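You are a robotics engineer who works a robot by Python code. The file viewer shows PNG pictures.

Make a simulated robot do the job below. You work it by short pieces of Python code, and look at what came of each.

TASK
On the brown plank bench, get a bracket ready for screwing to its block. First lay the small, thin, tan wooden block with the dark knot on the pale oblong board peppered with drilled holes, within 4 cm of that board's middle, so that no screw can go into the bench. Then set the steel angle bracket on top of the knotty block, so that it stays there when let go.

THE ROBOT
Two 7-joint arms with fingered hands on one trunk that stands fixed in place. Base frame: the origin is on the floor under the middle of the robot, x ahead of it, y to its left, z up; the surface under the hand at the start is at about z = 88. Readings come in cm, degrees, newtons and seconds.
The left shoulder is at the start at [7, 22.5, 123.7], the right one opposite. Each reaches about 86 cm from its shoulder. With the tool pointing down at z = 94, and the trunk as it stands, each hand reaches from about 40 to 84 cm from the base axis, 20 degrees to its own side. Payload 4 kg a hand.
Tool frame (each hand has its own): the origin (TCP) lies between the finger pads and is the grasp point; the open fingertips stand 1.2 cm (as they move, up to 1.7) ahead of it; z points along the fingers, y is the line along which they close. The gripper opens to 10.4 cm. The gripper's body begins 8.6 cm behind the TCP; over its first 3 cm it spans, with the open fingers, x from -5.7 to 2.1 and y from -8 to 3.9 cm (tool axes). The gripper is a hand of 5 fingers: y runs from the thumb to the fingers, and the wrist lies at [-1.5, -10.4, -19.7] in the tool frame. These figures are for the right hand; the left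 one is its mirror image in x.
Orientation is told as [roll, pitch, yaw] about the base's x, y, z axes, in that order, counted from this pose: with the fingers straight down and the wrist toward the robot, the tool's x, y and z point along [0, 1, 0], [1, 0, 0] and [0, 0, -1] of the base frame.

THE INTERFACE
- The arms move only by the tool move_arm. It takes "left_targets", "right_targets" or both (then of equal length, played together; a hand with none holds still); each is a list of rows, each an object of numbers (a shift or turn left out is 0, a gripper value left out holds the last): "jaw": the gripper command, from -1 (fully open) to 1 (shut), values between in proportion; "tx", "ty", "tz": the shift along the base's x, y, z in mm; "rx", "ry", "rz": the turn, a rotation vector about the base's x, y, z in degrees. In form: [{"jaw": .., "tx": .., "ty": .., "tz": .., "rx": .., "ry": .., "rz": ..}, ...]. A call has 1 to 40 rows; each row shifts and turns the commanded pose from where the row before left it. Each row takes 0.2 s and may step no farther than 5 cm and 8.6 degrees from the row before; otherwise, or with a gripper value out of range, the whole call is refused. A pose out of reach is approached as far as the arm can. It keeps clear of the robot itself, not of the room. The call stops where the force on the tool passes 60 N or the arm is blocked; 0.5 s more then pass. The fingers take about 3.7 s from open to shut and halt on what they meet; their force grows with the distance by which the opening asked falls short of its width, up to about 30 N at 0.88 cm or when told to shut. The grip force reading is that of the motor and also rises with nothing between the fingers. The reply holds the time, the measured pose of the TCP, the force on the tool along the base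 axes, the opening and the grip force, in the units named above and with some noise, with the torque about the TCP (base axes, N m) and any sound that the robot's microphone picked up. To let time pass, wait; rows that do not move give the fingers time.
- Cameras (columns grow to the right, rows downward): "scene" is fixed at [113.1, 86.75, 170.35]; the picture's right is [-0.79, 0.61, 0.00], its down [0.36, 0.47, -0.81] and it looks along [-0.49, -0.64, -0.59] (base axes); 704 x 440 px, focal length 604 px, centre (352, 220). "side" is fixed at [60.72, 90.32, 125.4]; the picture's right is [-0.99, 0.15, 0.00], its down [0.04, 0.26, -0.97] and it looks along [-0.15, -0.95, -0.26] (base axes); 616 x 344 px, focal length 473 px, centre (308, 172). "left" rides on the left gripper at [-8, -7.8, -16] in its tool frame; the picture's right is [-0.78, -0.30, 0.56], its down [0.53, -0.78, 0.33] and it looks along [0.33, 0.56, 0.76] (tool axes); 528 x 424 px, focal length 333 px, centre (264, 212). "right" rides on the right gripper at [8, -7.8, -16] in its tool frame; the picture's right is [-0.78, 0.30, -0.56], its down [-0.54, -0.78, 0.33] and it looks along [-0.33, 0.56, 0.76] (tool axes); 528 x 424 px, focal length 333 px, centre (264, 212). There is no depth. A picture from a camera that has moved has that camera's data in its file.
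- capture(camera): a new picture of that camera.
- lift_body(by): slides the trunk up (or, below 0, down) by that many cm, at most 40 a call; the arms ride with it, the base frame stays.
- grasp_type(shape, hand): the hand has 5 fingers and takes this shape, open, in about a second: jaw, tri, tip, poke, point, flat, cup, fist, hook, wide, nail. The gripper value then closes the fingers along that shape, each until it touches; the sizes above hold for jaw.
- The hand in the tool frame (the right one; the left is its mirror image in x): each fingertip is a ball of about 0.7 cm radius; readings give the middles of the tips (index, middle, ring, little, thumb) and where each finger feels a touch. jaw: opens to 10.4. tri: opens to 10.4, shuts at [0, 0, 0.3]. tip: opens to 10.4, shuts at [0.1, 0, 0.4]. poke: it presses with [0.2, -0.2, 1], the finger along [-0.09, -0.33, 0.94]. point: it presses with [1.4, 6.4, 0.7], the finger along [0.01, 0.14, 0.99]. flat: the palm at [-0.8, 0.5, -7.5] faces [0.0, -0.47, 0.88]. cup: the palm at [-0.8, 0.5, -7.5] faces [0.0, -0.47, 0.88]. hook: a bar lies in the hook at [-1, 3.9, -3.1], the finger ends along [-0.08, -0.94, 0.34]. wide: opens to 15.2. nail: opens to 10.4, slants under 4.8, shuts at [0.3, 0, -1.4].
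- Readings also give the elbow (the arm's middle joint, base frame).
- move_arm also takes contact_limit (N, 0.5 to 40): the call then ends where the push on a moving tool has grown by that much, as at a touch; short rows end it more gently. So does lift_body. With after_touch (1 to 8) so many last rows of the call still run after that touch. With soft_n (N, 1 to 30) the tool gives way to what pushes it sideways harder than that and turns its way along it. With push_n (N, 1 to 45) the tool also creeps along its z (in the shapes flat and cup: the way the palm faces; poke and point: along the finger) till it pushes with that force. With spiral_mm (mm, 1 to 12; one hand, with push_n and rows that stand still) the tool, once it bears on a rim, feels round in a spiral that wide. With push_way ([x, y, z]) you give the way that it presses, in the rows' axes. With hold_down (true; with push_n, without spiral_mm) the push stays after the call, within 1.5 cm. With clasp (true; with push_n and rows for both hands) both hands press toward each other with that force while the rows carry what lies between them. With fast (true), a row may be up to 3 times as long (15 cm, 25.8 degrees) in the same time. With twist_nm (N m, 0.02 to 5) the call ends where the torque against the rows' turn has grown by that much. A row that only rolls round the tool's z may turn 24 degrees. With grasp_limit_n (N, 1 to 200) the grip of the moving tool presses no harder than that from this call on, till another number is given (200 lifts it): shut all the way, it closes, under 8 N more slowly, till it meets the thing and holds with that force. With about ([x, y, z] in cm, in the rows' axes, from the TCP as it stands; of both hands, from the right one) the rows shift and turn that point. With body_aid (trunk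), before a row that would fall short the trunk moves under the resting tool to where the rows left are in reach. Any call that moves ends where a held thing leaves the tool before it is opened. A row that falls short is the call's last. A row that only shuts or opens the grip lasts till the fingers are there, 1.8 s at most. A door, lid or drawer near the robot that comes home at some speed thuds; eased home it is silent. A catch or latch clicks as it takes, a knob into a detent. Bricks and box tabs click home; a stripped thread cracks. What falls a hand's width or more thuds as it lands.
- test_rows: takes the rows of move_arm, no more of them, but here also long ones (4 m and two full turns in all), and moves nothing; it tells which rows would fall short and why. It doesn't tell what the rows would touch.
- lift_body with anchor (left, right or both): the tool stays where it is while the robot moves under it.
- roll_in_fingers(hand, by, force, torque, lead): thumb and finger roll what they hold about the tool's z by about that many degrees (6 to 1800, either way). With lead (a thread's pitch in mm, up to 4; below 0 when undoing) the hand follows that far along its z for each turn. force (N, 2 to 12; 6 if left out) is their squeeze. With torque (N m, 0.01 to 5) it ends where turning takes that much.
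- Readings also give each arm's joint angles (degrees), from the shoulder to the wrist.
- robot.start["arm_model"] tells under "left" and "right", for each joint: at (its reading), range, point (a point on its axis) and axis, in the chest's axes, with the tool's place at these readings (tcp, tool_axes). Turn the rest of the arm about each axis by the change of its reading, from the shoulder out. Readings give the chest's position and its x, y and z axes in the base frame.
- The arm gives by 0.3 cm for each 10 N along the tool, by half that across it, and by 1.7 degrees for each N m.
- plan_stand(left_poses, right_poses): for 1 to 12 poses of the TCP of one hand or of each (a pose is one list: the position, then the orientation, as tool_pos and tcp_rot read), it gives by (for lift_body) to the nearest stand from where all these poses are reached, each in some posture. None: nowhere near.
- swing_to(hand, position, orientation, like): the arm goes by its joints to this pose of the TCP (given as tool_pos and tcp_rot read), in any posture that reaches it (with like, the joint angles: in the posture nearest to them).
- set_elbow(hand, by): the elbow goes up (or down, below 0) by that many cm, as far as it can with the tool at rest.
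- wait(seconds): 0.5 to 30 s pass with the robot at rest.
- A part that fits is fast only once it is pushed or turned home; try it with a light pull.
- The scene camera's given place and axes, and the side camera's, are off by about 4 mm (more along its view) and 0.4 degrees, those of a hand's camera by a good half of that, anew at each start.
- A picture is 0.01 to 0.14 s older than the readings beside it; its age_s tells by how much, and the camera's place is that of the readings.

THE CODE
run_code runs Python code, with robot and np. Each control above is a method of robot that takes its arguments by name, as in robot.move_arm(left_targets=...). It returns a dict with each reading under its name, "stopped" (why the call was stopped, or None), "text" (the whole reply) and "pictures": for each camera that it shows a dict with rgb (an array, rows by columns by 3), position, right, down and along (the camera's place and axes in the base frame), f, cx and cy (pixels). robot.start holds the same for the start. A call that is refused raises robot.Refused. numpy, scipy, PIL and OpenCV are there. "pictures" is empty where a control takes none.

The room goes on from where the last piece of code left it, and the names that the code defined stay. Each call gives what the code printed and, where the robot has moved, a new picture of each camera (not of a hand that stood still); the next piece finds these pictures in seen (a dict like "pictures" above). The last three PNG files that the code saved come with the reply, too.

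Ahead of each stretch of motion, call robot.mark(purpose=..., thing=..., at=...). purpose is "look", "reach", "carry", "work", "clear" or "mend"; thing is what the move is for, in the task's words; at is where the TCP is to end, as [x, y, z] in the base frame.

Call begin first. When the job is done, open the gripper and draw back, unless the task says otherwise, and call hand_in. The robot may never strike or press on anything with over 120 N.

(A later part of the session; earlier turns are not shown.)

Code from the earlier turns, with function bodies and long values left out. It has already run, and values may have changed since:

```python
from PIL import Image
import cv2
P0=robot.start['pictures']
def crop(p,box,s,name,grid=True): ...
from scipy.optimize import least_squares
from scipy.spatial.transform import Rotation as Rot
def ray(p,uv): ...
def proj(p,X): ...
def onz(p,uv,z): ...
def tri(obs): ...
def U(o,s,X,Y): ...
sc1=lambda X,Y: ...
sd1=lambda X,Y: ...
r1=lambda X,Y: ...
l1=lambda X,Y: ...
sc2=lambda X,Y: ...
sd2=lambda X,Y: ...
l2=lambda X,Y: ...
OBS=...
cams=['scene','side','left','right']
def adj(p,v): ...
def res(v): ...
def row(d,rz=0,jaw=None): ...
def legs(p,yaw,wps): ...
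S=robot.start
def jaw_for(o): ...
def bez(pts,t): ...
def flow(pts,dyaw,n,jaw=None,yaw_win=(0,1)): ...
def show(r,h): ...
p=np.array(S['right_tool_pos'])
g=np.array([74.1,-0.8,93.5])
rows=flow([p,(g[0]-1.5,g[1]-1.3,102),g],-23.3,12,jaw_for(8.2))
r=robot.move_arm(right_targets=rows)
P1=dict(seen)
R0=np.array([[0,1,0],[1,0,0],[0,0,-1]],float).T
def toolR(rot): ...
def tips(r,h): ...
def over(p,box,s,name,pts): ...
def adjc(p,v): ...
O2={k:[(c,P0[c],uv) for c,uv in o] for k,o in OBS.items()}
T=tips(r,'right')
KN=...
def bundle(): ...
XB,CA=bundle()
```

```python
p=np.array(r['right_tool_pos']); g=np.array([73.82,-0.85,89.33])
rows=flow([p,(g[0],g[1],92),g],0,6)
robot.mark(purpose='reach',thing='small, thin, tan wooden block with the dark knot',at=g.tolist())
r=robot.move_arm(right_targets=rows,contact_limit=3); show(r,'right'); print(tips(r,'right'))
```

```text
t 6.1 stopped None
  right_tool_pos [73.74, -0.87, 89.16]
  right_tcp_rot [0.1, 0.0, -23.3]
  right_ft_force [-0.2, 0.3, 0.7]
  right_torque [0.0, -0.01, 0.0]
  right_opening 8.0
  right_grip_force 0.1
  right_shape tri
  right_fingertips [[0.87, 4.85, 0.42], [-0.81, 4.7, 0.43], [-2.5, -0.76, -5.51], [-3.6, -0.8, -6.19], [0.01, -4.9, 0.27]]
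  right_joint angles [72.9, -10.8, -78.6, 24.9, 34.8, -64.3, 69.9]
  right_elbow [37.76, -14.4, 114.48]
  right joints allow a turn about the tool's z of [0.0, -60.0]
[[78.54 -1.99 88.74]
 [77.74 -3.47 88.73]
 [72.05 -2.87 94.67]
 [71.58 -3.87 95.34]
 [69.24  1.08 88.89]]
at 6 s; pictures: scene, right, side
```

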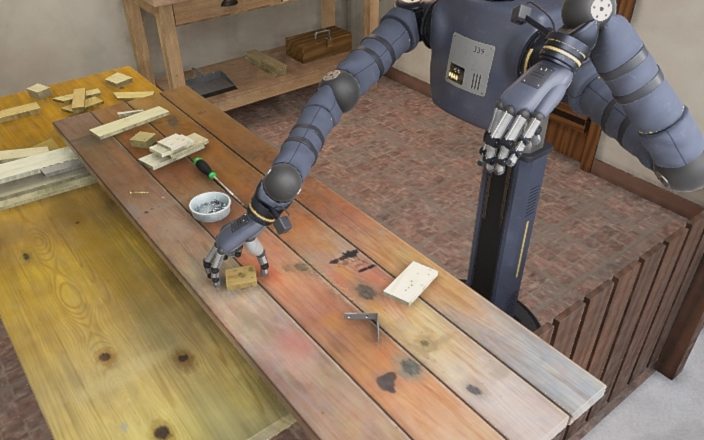

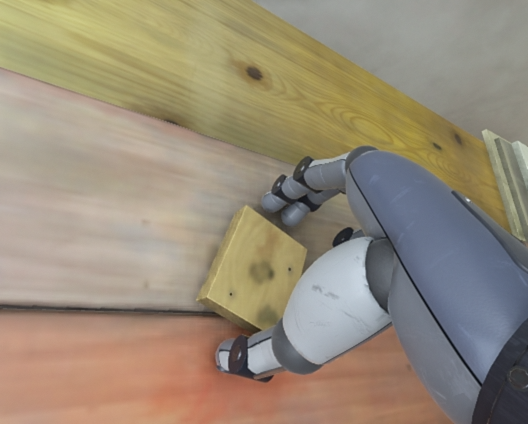

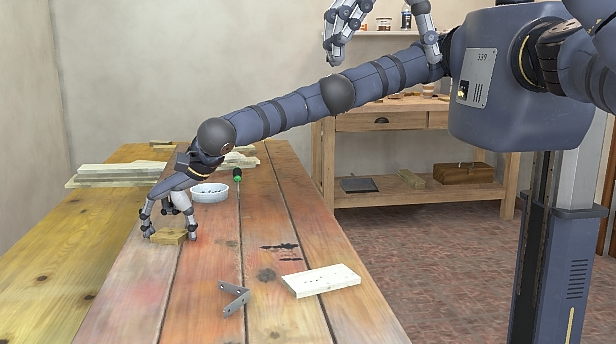

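```python
r=robot.move_arm(right_targets=[{'jaw':1}],grasp_limit_n=12); show(r,'right'); print(tips(r,'right'))
Pg={c:robot.capture(camera=c)['pictures'][c] for c in('side','right')}
over(adjc(Pg['side'],CA['side']),(125,195,215,255),10,'b.png',[XB[k] for k in['A','B','C','D','Cb']]+list(tips(r,'right')))
over(adjc(Pg['right'],CA['right']),(175,180,335,375),5,'a.png',[XB[k] for k in['A','B','C','D','Cb','bh1','bh2']]+list(tips(r,'right')))
```

```text
t 7.8 stopped None
  right_tool_pos [73.74, -0.87, 89.16]
  right_tcp_rot [0.1, 0.0, -23.3]
  right_ft_force [0.0, 0.1, -0.6]
  right_mean force [0.1, -0.06, 0.12]
  right_torque [-0.01, 0.0, 0.03]
  right_opening 5.52
  right_grip_force 11.6
  right_shape tri
  right_fingertips [[0.96, 3.5, 0.42], [-0.88, 3.52, 0.36], [-2.53, -0.72, -6.03], [-3.56, -0.73, -6.59], [0.08, -3.58, 0.4]]
  right_touch [[0.9, 3.11, 0.4], [-0.92, 2.96, 0.43], None, None, [0.01, -3.01, 0.33]]
  right_joint angles [72.9, -10.8, -78.6, 25.0, 34.8, -64.4, 69.9]
  right_elbow [37.76, -14.4, 114.48]
  right joints allow a turn about the tool's z of [0.0, -60.0]
[[77.33 -1.37 88.74]
 [76.63 -3.07 88.8 ]
 [72.07 -2.92 95.19]
 [71.66 -3.86 95.74]
 [70.48  0.62 88.76]]
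at 8 s; pictures: scene, right, side, b.png, a.png
```

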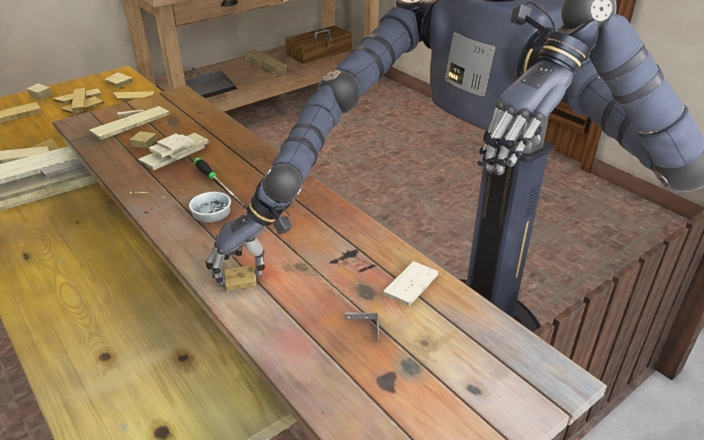

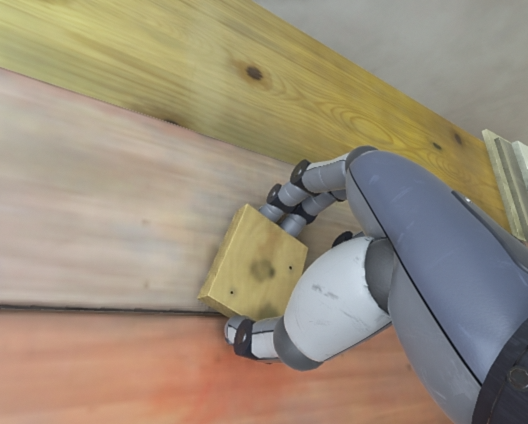

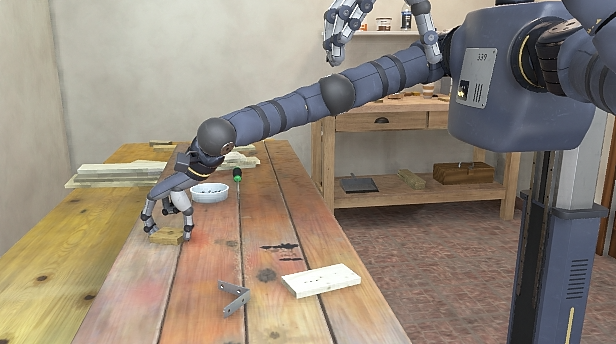

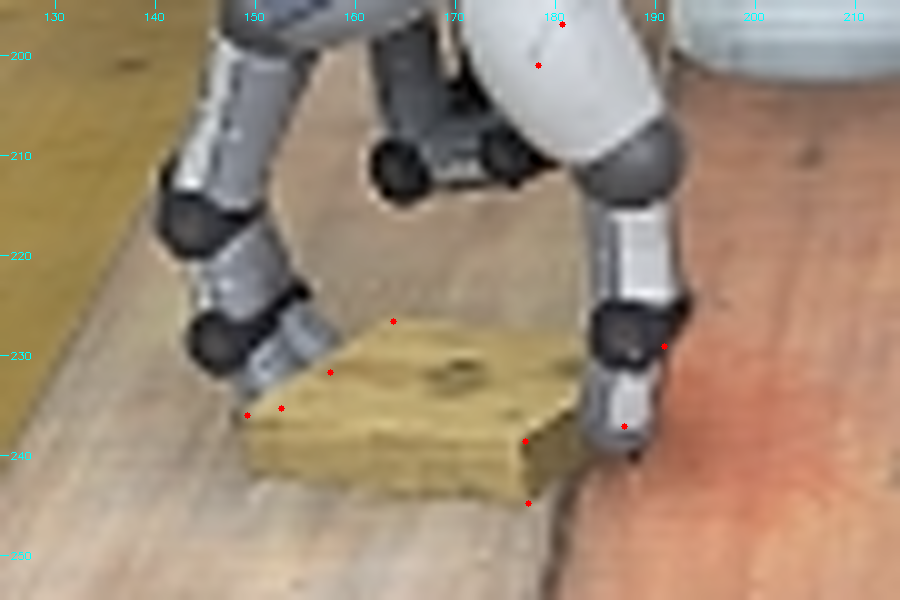

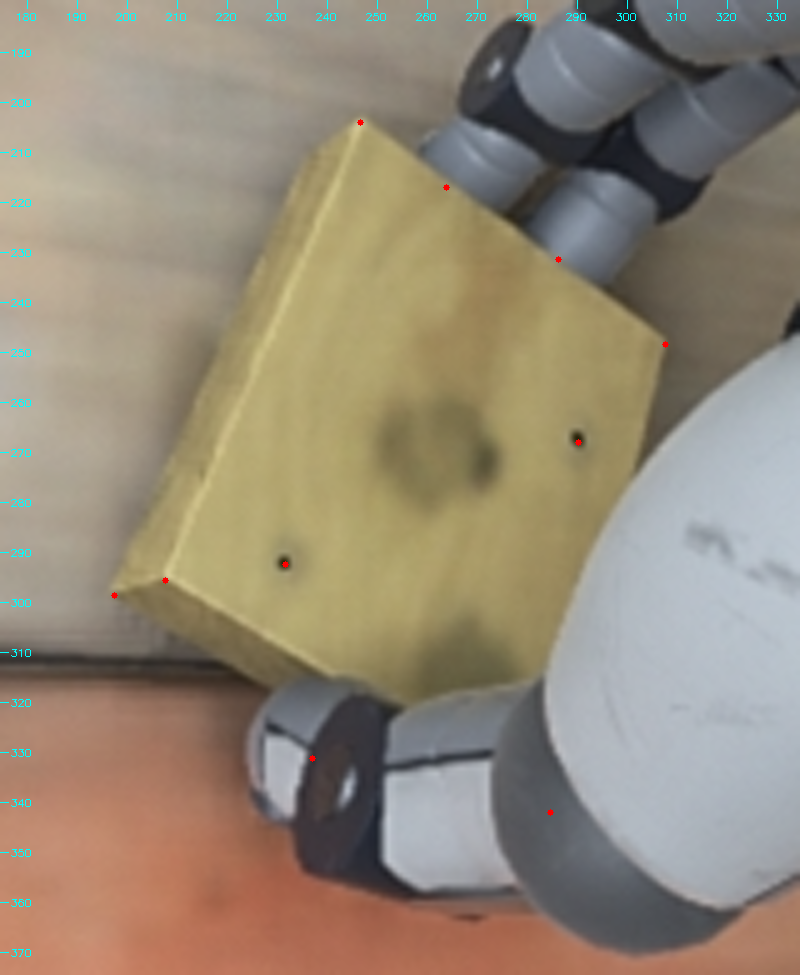

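```python
p=np.array(r['right_tool_pos']); g=np.array([47.6,21.8,92.0])
rows=flow([p,p+[-.5,.5,10],g+[.5,-.5,7],g],38.8,18,yaw_win=(.15,.9))
t=robot.test_rows(right_targets=rows)['text']; print(t)
if t.startswith('every row'):
    robot.mark(purpose='carry',thing='small, thin, tan wooden block with the dark knot',at=[47.6,21.8,90.3])
    r=robot.move_arm(right_targets=rows); show(r,'right'); print(tips(r,'right'))
```

```text
every row is in reach
right fingertips at the last pose, as now bent (base frame): [[50.8, 23.7, 91.7], [51.3, 21.9, 91.7], [47.6, 19.3, 98.1], [47.9, 18.2, 98.7], [44.2, 20.9, 91.8]]
t 11.8 stopped None
  right_tool_pos [47.66, 21.8, 92.15]
  right_tcp_rot [0.1, 0.4, 15.7]
  right_ft_force [0.3, -0.1, 0.0]
  right_torque [-0.01, 0.02, 0.0]
  right_opening 5.44
  right_grip_force 12.3
  right_shape tri
  right_fingertips [[0.96, 3.5, 0.42], [-0.88, 3.52, 0.36], [-2.47, -0.41, -6.68], [-3.68, -0.59, -7.01], [0.02, -3.44, 0.28]]
  right_touch [[0.92, 3.06, 0.29], [-0.93, 2.93, 0.42], None, None, [-0.04, -2.9, 0.34]]
  right_joint angles [70.2, -12.3, -90.8, 78.9, 34.4, -81.2, 78.6]
  right_elbow [36.92, -13.48, 112.76]
  right joints allow a turn about the tool's z of [20.0, -110.0]
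[[50.77 23.67 91.71]
 [51.28 21.91 91.76]
 [47.98 19.31 98.83]
 [48.14 18.1  99.16]
 [44.34 20.89 91.89]]
at 12 s; pictures: scene, right, side
```

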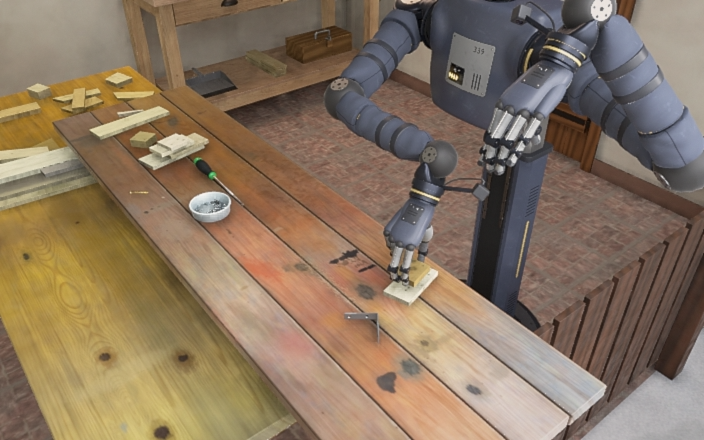

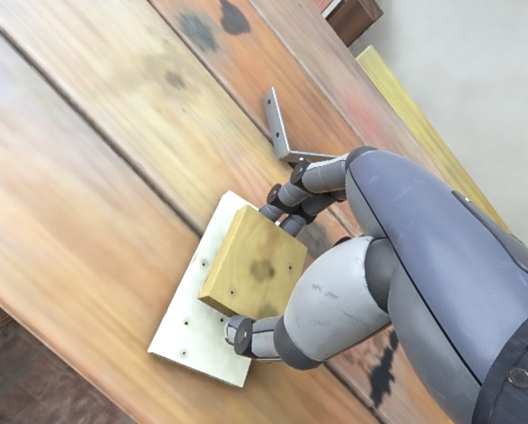

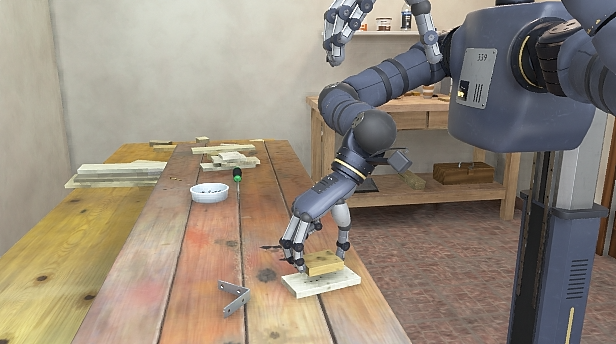

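```python
P2=dict(seen)
Rg=toolR([0.1,0,-23.3]); pg=np.array([73.74,-0.87,89.16])
blk_t={k:Rg.T@(XB[k]-pg) for k in['A','B','C','D','Cb','bh1','bh2']}
now={k:np.array(r['right_tool_pos'])+toolR(r['right_tcp_rot'])@v for k,v in blk_t.items()}
print(np.mean([now[k] for k in 'ABCD'],0))
pts=list(now.values())+[XB[k] for k in['E','F','G','H','e1','k','e2','e2b']]
over(adjc(P2['right'],CA['right']),(135,75,355,400),3,'a.png',pts)
over(adjc(P2['side'],CA['side']),(265,230,375,305),9,'b.png',pts)
```

```text
[47.69 21.85 92.35]
at 12 s; pictures: a.png, b.png
```

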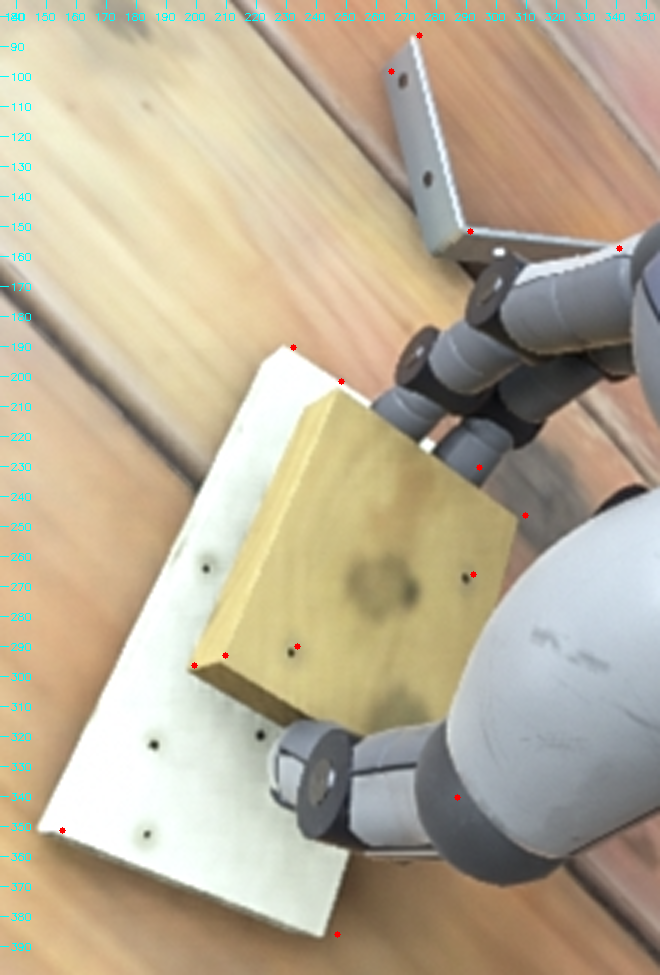

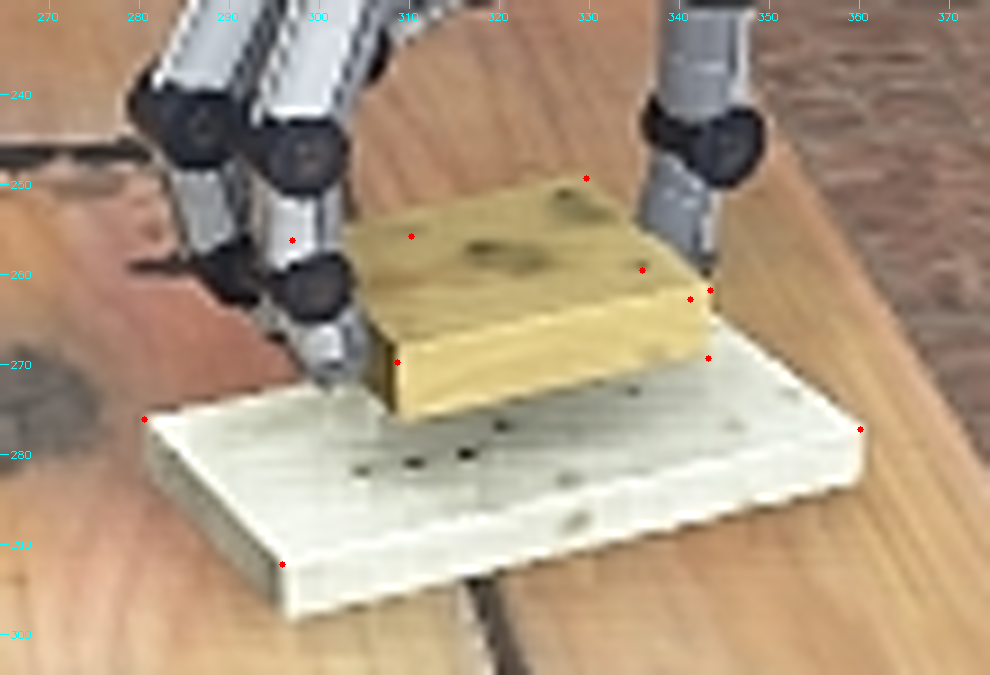

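```python
rows=[row((-.05,.07,-.5)),row((-.05,.07,-.5)),row((0,0,-.35))]+[row((0,0,-.15))]*7
robot.mark(purpose='carry',thing='small, thin, tan wooden block with the dark knot',at=[47.55,21.95,90.25])
r=robot.move_arm(right_targets=rows,contact_limit=2.5); show(r,'right'); print(tips(r,'right'))
Pg={c:robot.capture(camera=c)['pictures'][c] for c in('side',)}
crop(Pg['side'],(265,230,375,305),9,'b.png');
```

```text
t 13.9 stopped stopped in row 8 (right hand): the force on the tool changed by as much as was asked; the commanded pose now lies on the row's line, as far along as the tool got
  right_tool_pos [47.51, 21.96, 90.37]
  right_tcp_rot [0.1, 0.3, 15.7]
  right_ft_force [-0.9, -0.5, 0.5]
  right_torque [-0.01, -0.03, 0.0]
  right_opening 5.44
  right_grip_force 12.1
  right_shape tri
  right_fingertips [[0.96, 3.5, 0.42], [-0.88, 3.52, 0.36], [-2.47, -0.41, -6.68], [-3.68, -0.59, -7.01], [0.02, -3.44, 0.28]]
  right_touch [[0.83, 3.11, 0.42], [-0.92, 3.16, 0.54], None, None, [0.03, -3.01, 0.31]]
  right_joint angles [68.4, -12.8, -92.0, 77.1, 32.8, -79.6, 78.9]
  right_elbow [36.67, -13.13, 112.03]
  right joints allow a turn about the tool's z of [20.0, -110.0]
[[50.62 23.83 89.93]
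 [51.13 22.07 89.99]
 [47.82 19.47 97.05]
 [47.98 18.26 97.38]
 [44.19 21.05 90.11]]
at 14 s; pictures: scene, right, side, b.png
```

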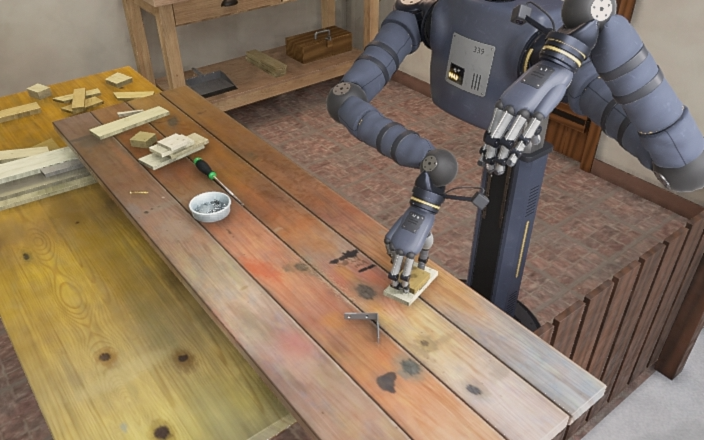

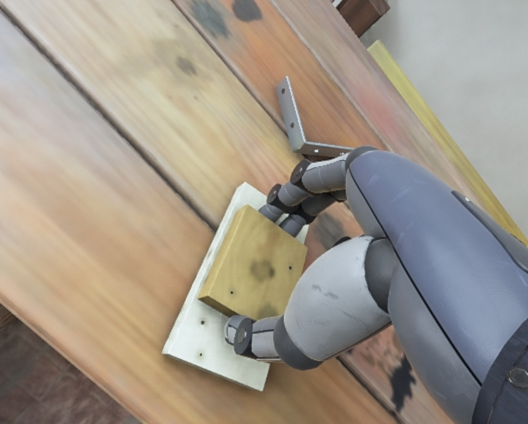

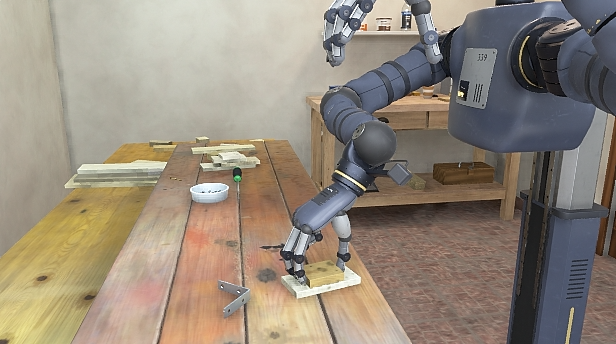

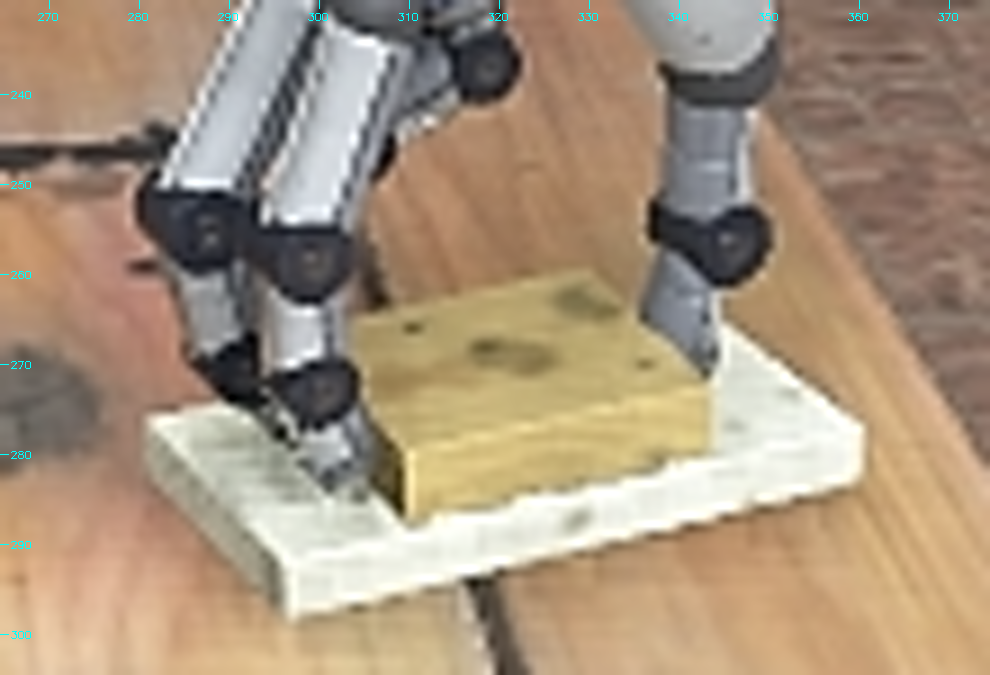

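```python
P3=dict(seen); r3=r
p=np.array(r['right_tool_pos']); g=np.array([52,-12,106.0])
rows=flow([p,p+[0,0,11],p+[1,-8,15],g],0,14)
t=robot.test_rows(right_targets=rows)['text']; print(t)
if t.startswith('every row'):
    robot.mark(purpose='clear',thing='small, thin, tan wooden block with the dark knot',at=g.tolist())
    r=robot.move_arm(right_targets=[{'jaw':jaw_for(8.0)}]+rows); show(r,'right')
    Pg={c:robot.capture(camera=c)['pictures'][c] for c in('side','scene','left')}
    crop(Pg['side'],(265,240,375,305),10,'a.png');crop(Pg['scene'],(375,250,450,315),12,'b.png');crop(Pg['left'],(435,190,528,295),9,'c.png')
```

```text
every row is in reach
right fingertips at the last pose, as now bent (base frame): [[55.2, -10.2, 105.5], [55.6, -11.9, 105.5], [52.3, -14.5, 112.5], [52.4, -15.7, 112.9], [48.7, -12.9, 105.6]]
t 18.2 stopped None
  right_tool_pos [52.13, -12.02, 105.85]
  right_tcp_rot [0.1, 0.0, 15.6]
  right_ft_force [0.3, -0.1, -0.3]
  right_torque [0.0, 0.0, -0.01]
  right_opening 8.01
  right_grip_force 0.0
  right_shape tri
  right_fingertips [[0.93, 4.65, 0.39], [-0.89, 4.78, 0.4], [-2.49, -0.68, -5.48], [-3.59, -0.78, -6.22], [0.02, -4.83, 0.32]]
  right_joint angles [78.8, 45.1, -72.8, 118.9, 56.9, -80.7, 55.9]
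  right_elbow [31.27, -44.49, 119.41]
  right joints allow a turn about the tool's z of [140.0, -210.0]
at 18 s; pictures: scene, right, side, a.png, b.png, c.png
```

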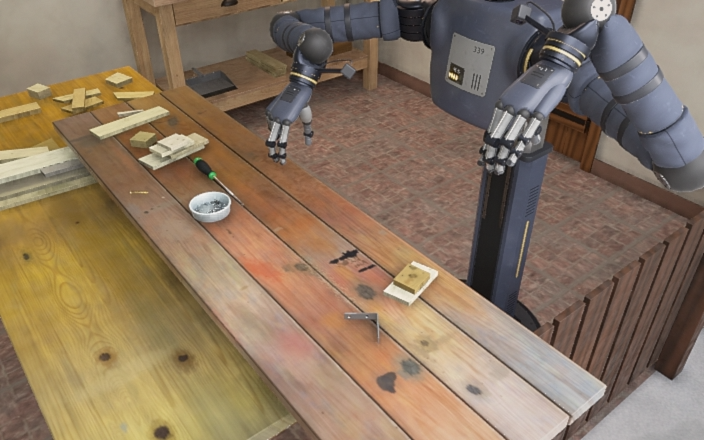

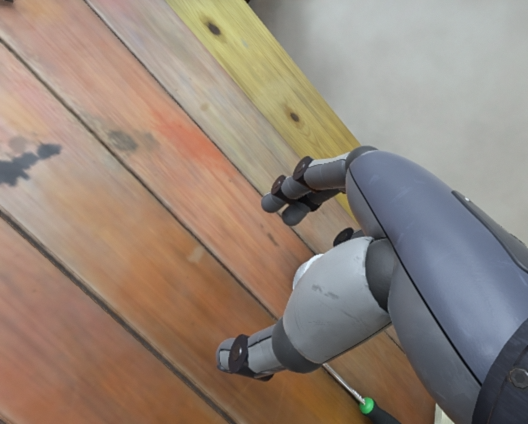

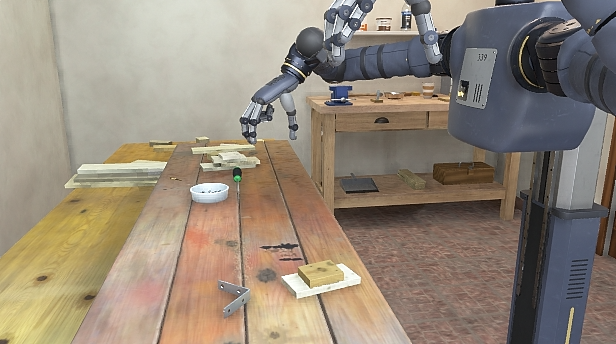

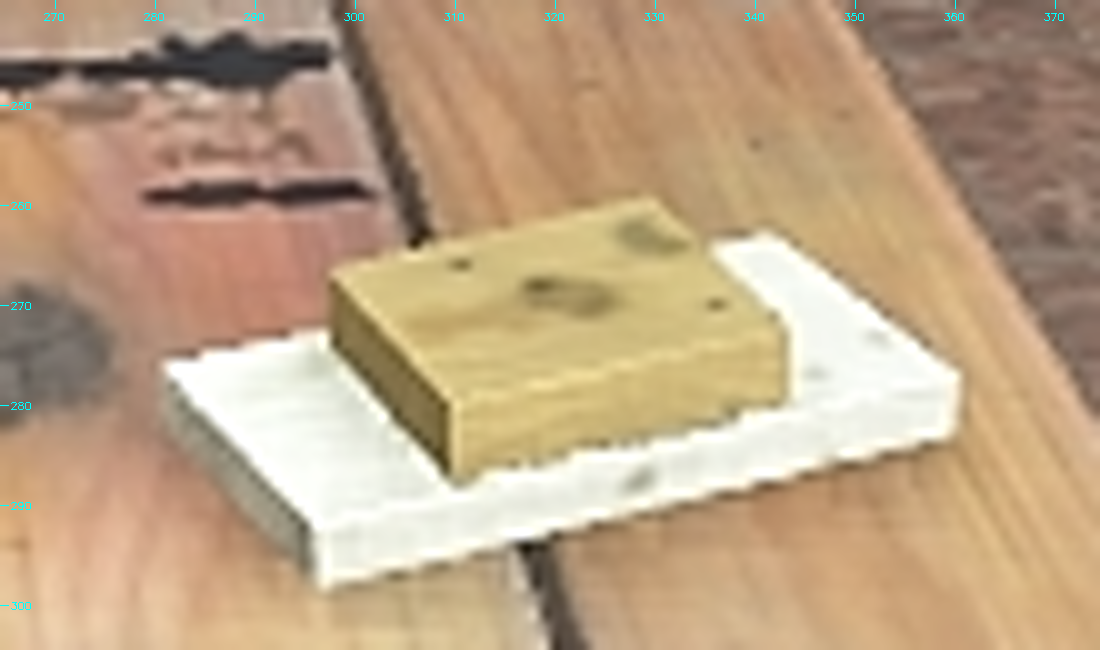

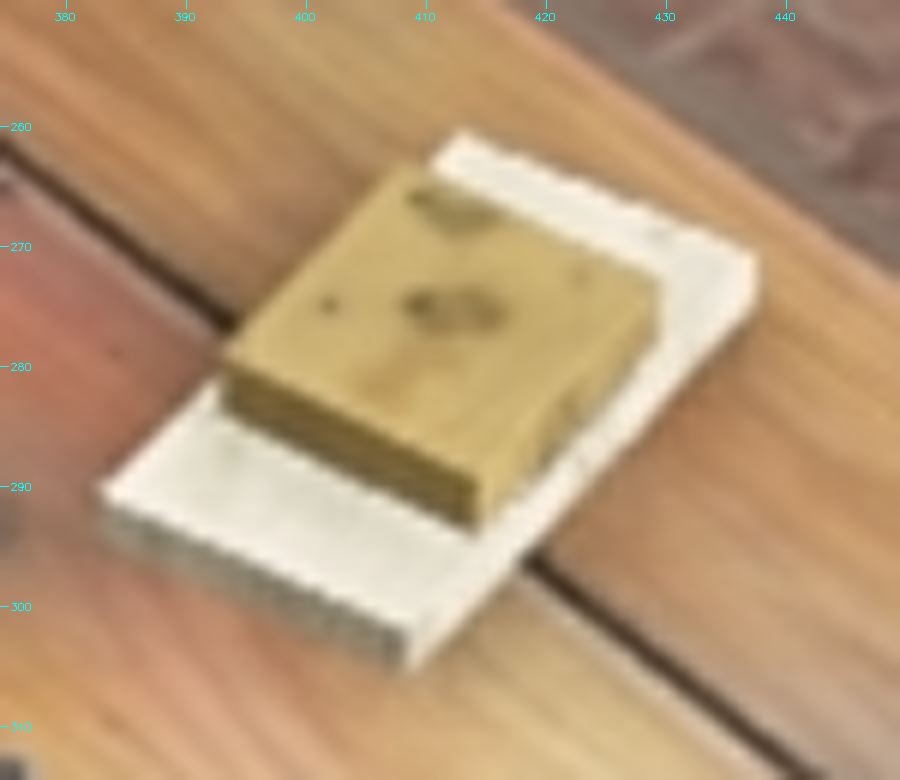

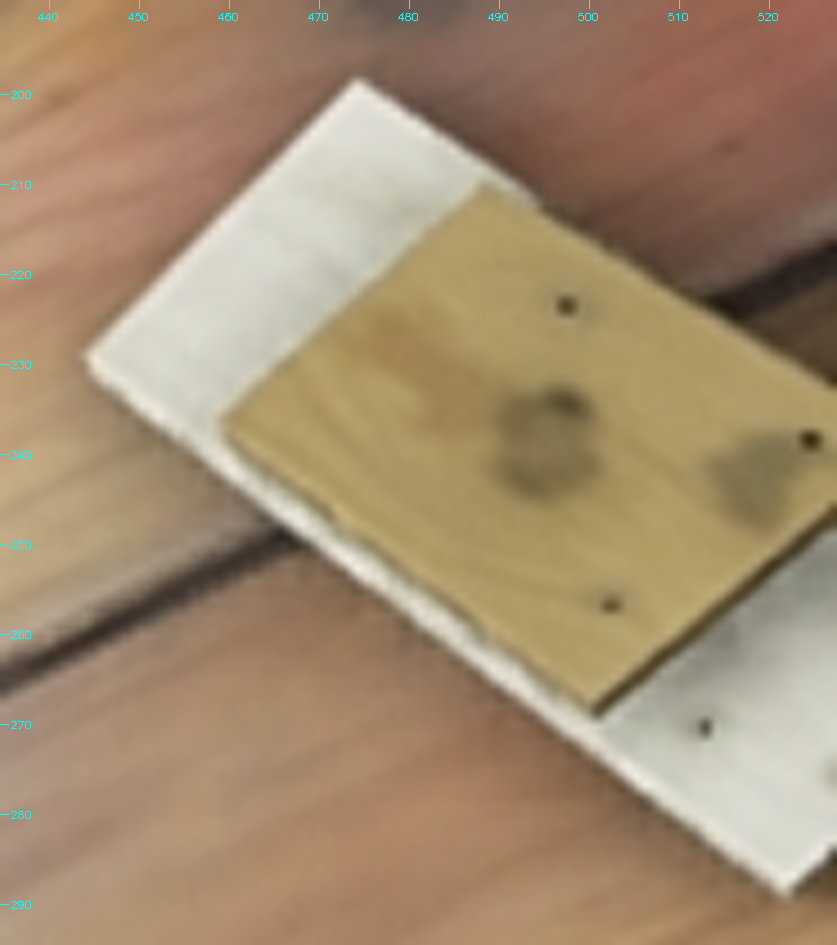

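```python
Q={c:adjc(Pg[c],CA[c]) for c in Pg}
a=lambda X,Y:(Q['side'],U((265,240),10,X,Y)); b=lambda X,Y:(Q['scene'],U((375,250),12,X,Y)); c_=lambda X,Y:(Q['left'],U((435,190),9,X,Y))
NB={'A':tri([a(329,271),b(222,358),c_(488,182)]),'B':tri([a(648,196),b(402,160)]),'C':tri([a(790,322),b(660,278),c_(594,707)]),'D':tri([a(452,400),b(478,480),c_(220,425)])}
bc=np.mean(list(NB.values()),0); print(NB,bc,np.mean([XB[k] for k in 'EFGH'],0))
d=(NB['A']-NB['B']+NB['D']-NB['C'])/2; print(np.degrees(np.arctan2(d[1],d[0])))
u2=np.array([np.cos(np.radians(52)),np.sin(np.radians(52)),0])
gb=XB['k']+[0,0.05,0]+2.4*u2; gb[2]=89.3; print(gb)
p=np.array(r['left_tool_pos']); g=gb+[0,0,3.7]
rows=flow([p,g+[-1,.5,12],g],-38,16,jaw_for(3.0))
t=robot.test_rows(left_targets=rows)['text']; print(t)
if t.startswith('every row'):
    robot.mark(purpose='reach',thing='steel angle bracket',at=gb.tolist())
    robot.grasp_type(shape='tri',hand='left')
    r=robot.move_arm(left_targets=rows); show(r,'left'); print(tips(r,'left'))
```

```text
{'A': array([51.13, 20.33, 90.49]), 'B': array([45.43, 18.47, 90.56]), 'C': array([44.14, 23.55, 90.65]), 'D': array([49.86, 25.19, 90.56])} [47.64 21.89 90.57] [47.6  21.81 89.21]
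17.058356199199935
[60.56 26.82 89.3 ]
every row is in reach
left fingertips at the last pose, as now bent (base frame): [[64.8, 22.9, 92.6], [65.9, 24.2, 92.5], [67.0, 25.5, 92.9], [67.7, 26.8, 94.8], [55.9, 30.6, 92.7]]
t 22.7 stopped None
  left_tool_pos [60.62, 27.03, 93.04]
  left_tcp_rot [0.1, 0.0, -37.8]
  left_ft_force [-0.3, 0.4, 0.4]
  left_torque [-0.02, 0.01, 0.02]
  left_opening 2.95
  left_grip_force 0.1
  left_shape tri
  left_fingertips [[-0.82, 2.28, 0.3], [0.74, 2.12, 0.38], [2.49, -0.7, -5.44], [3.65, -0.87, -6.26], [0.07, -2.16, 0.27]]
  left_joint angles [44.8, 46.8, -40.3, 87.2, 68.7, -64.4, -14.8]
  left_elbow [24.67, 45.71, 108.39]
  left joints allow a turn about the tool's z of [100.0, -200.0]
[[61.92 24.99 92.74]
 [62.75 26.32 92.66]
 [61.59 29.42 98.48]
 [62.16 30.44 99.31]
 [58.96 28.41 92.77]]
at 23 s; pictures: scene, left, side
```

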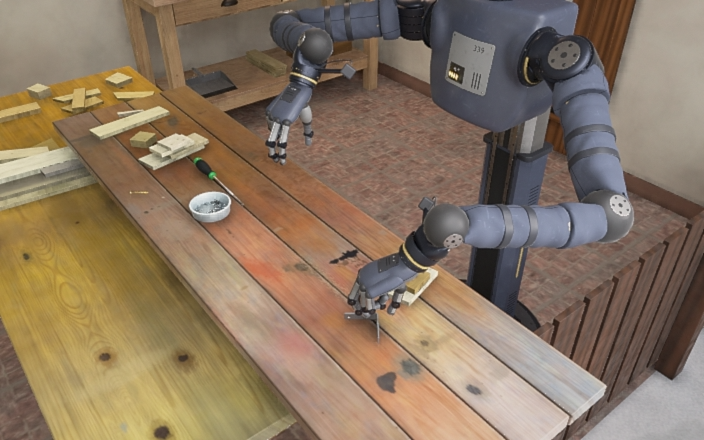

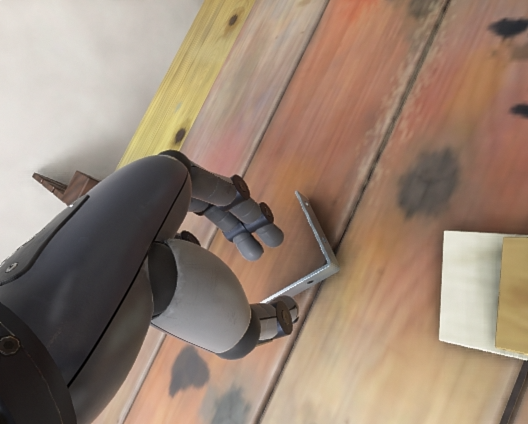

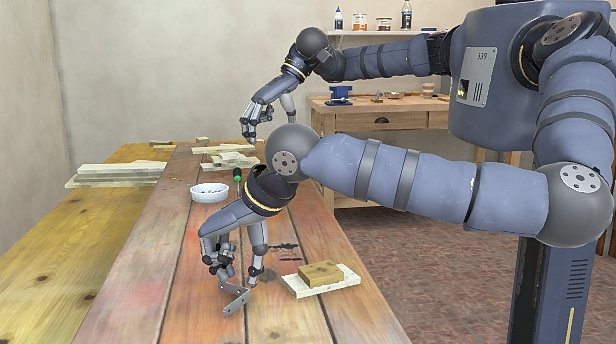

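```python
P4=dict(seen); r4=r
pts=[XB[k] for k in['E','H','e1','k','e2','e1b','e2b']]+[NB['A'],NB['D']]+list(tips(r,'left')[[0,1,4]])
over(adjc(P4['left'],CA['left']),(230,180,528,360),4,'a.png',pts)
over(adjc(P4['side'],CA['side']),(200,250,280,325),10,'b.png',pts)
over(adjc(P4['scene'],CA['scene']),(335,280,415,350),10,'c.png',pts)
```

```text
at 23 s; pictures: a.png, b.png, c.png
```

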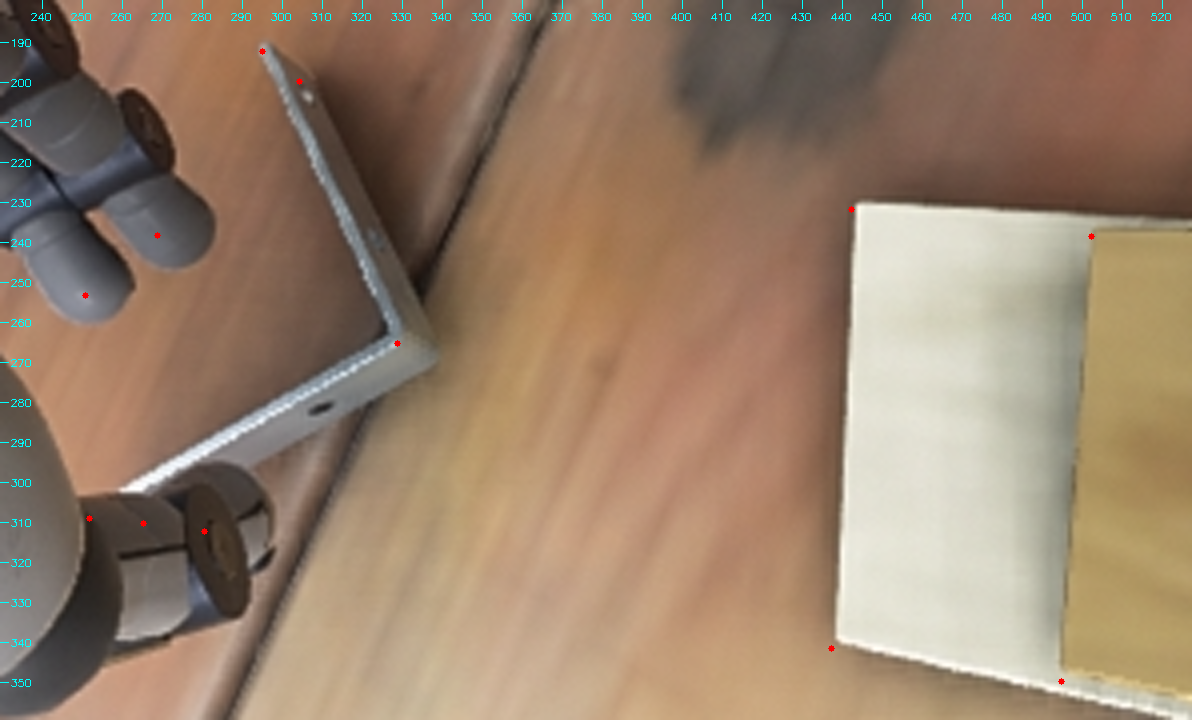

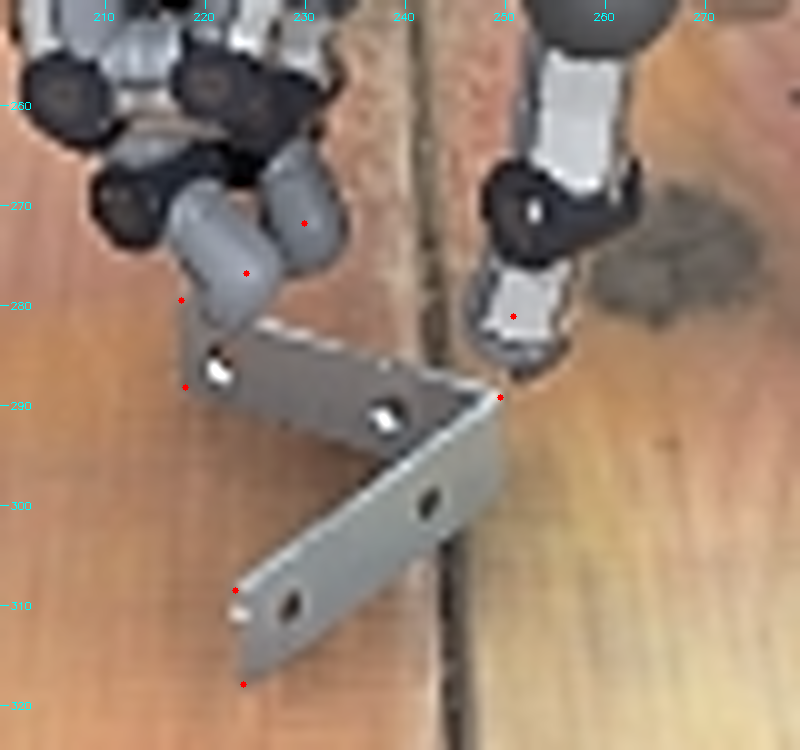

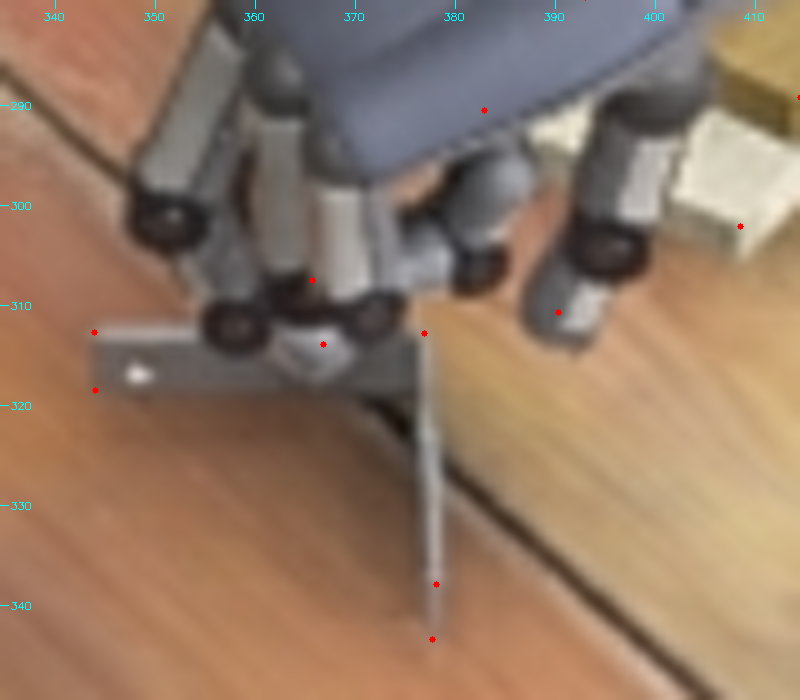

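```python
p=np.array(r['left_tool_pos']); g=np.array([60.74,26.95,89.32])
rows=flow([p,(g[0],g[1],91.5),g],0,6)
robot.mark(purpose='reach',thing='steel angle bracket',at=g.tolist())
r=robot.move_arm(left_targets=rows,contact_limit=3); show(r,'left'); print(tips(r,'left'))
```

```text
t 24.9 stopped None
  left_tool_pos [60.66, 26.94, 89.2]
  left_tcp_rot [0.1, 0.0, -37.8]
  left_ft_force [0.5, 0.2, 0.3]
  left_torque [0.0, 0.03, 0.01]
  left_opening 2.95
  left_grip_force 0.0
  left_shape tri
  left_fingertips [[-0.82, 2.28, 0.3], [0.74, 2.12, 0.38], [2.49, -0.7, -5.44], [3.65, -0.87, -6.26], [0.07, -2.16, 0.27]]
  left_joint angles [41.7, 45.4, -41.0, 84.6, 67.5, -60.3, -16.9]
  left_elbow [24.35, 44.84, 106.8]
  left joints allow a turn about the tool's z of [90.0, -120.0]
[[61.96 24.9  88.9 ]
 [62.79 26.23 88.82]
 [61.63 29.33 94.64]
 [62.2  30.35 95.47]
 [59.   28.32 88.93]]
at 25 s; pictures: scene, left, side
```

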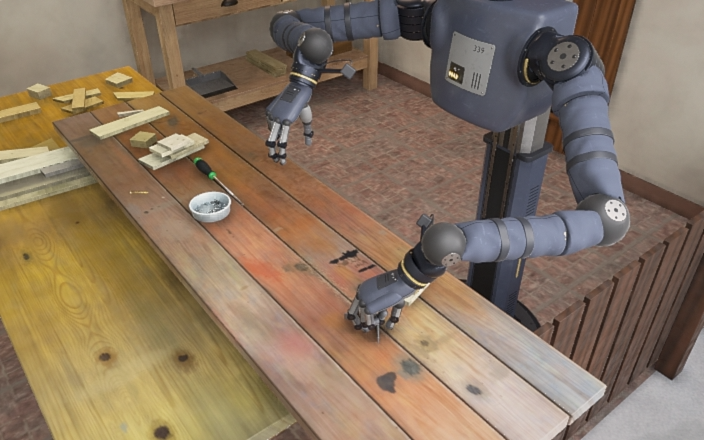

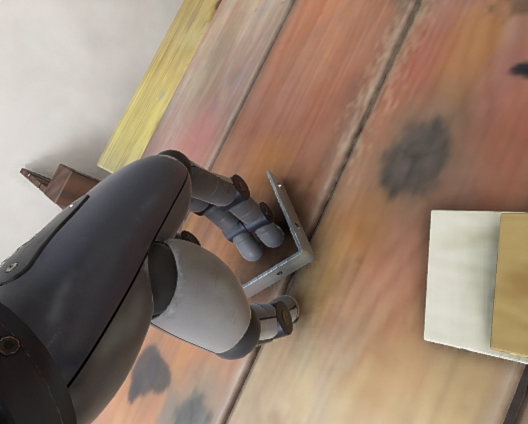

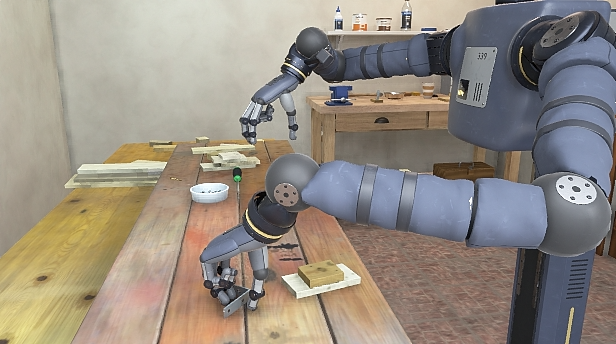

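```python
r=robot.move_arm(left_targets=[{'jaw':1}],grasp_limit_n=12); show(r,'left'); print(tips(r,'left')); r5=r
P5={c:robot.capture(camera=c)['pictures'][c] for c in('side','left')}
pts=[XB[k] for k in['e1','k','e2','e1b','e2b']]+list(tips(r,'left')[[0,1,4]])
over(adjc(P5['left'],CA['left']),(200,160,340,340),5,'a.png',pts)
over(adjc(P5['side'],CA['side']),(200,255,280,325),10,'b.png',pts)
```

```text
t 27.0 stopped None
  left_tool_pos [60.69, 26.94, 89.17]
  left_tcp_rot [0.1, 0.0, -37.8]
  left_ft_force [0.2, -0.2, 0.3]
  left_mean force [0.07, 0.11, 0.42]
  left_torque [0.02, -0.03, 0.03]
  left_opening 0.0
  left_grip_force 12.4
  left_shape tri
  left_fingertips [[-0.91, 0.32, 0.38], [0.86, 0.62, 0.31], [2.34, -0.66, -6.14], [3.5, -0.82, -6.71], [0.01, -0.87, 0.18]]
  left_touch [[-0.72, -0.14, 0.36], [0.97, 0.17, 0.34], None, None, [0.04, -0.21, 0.23]]
  left_joint angles [41.7, 45.4, -41.0, 84.6, 67.5, -60.3, -16.9]
  left_elbow [24.26, 44.92, 106.68]
  left joints allow a turn about the tool's z of [90.0, -120.0]
[[60.39 26.03 88.79]
 [61.71 27.24 88.86]
 [61.6  29.19 95.31]
 [62.18 30.2  95.89]
 [60.01 27.48 88.99]]
at 27 s; pictures: scene, left, side, a.png, b.png
```

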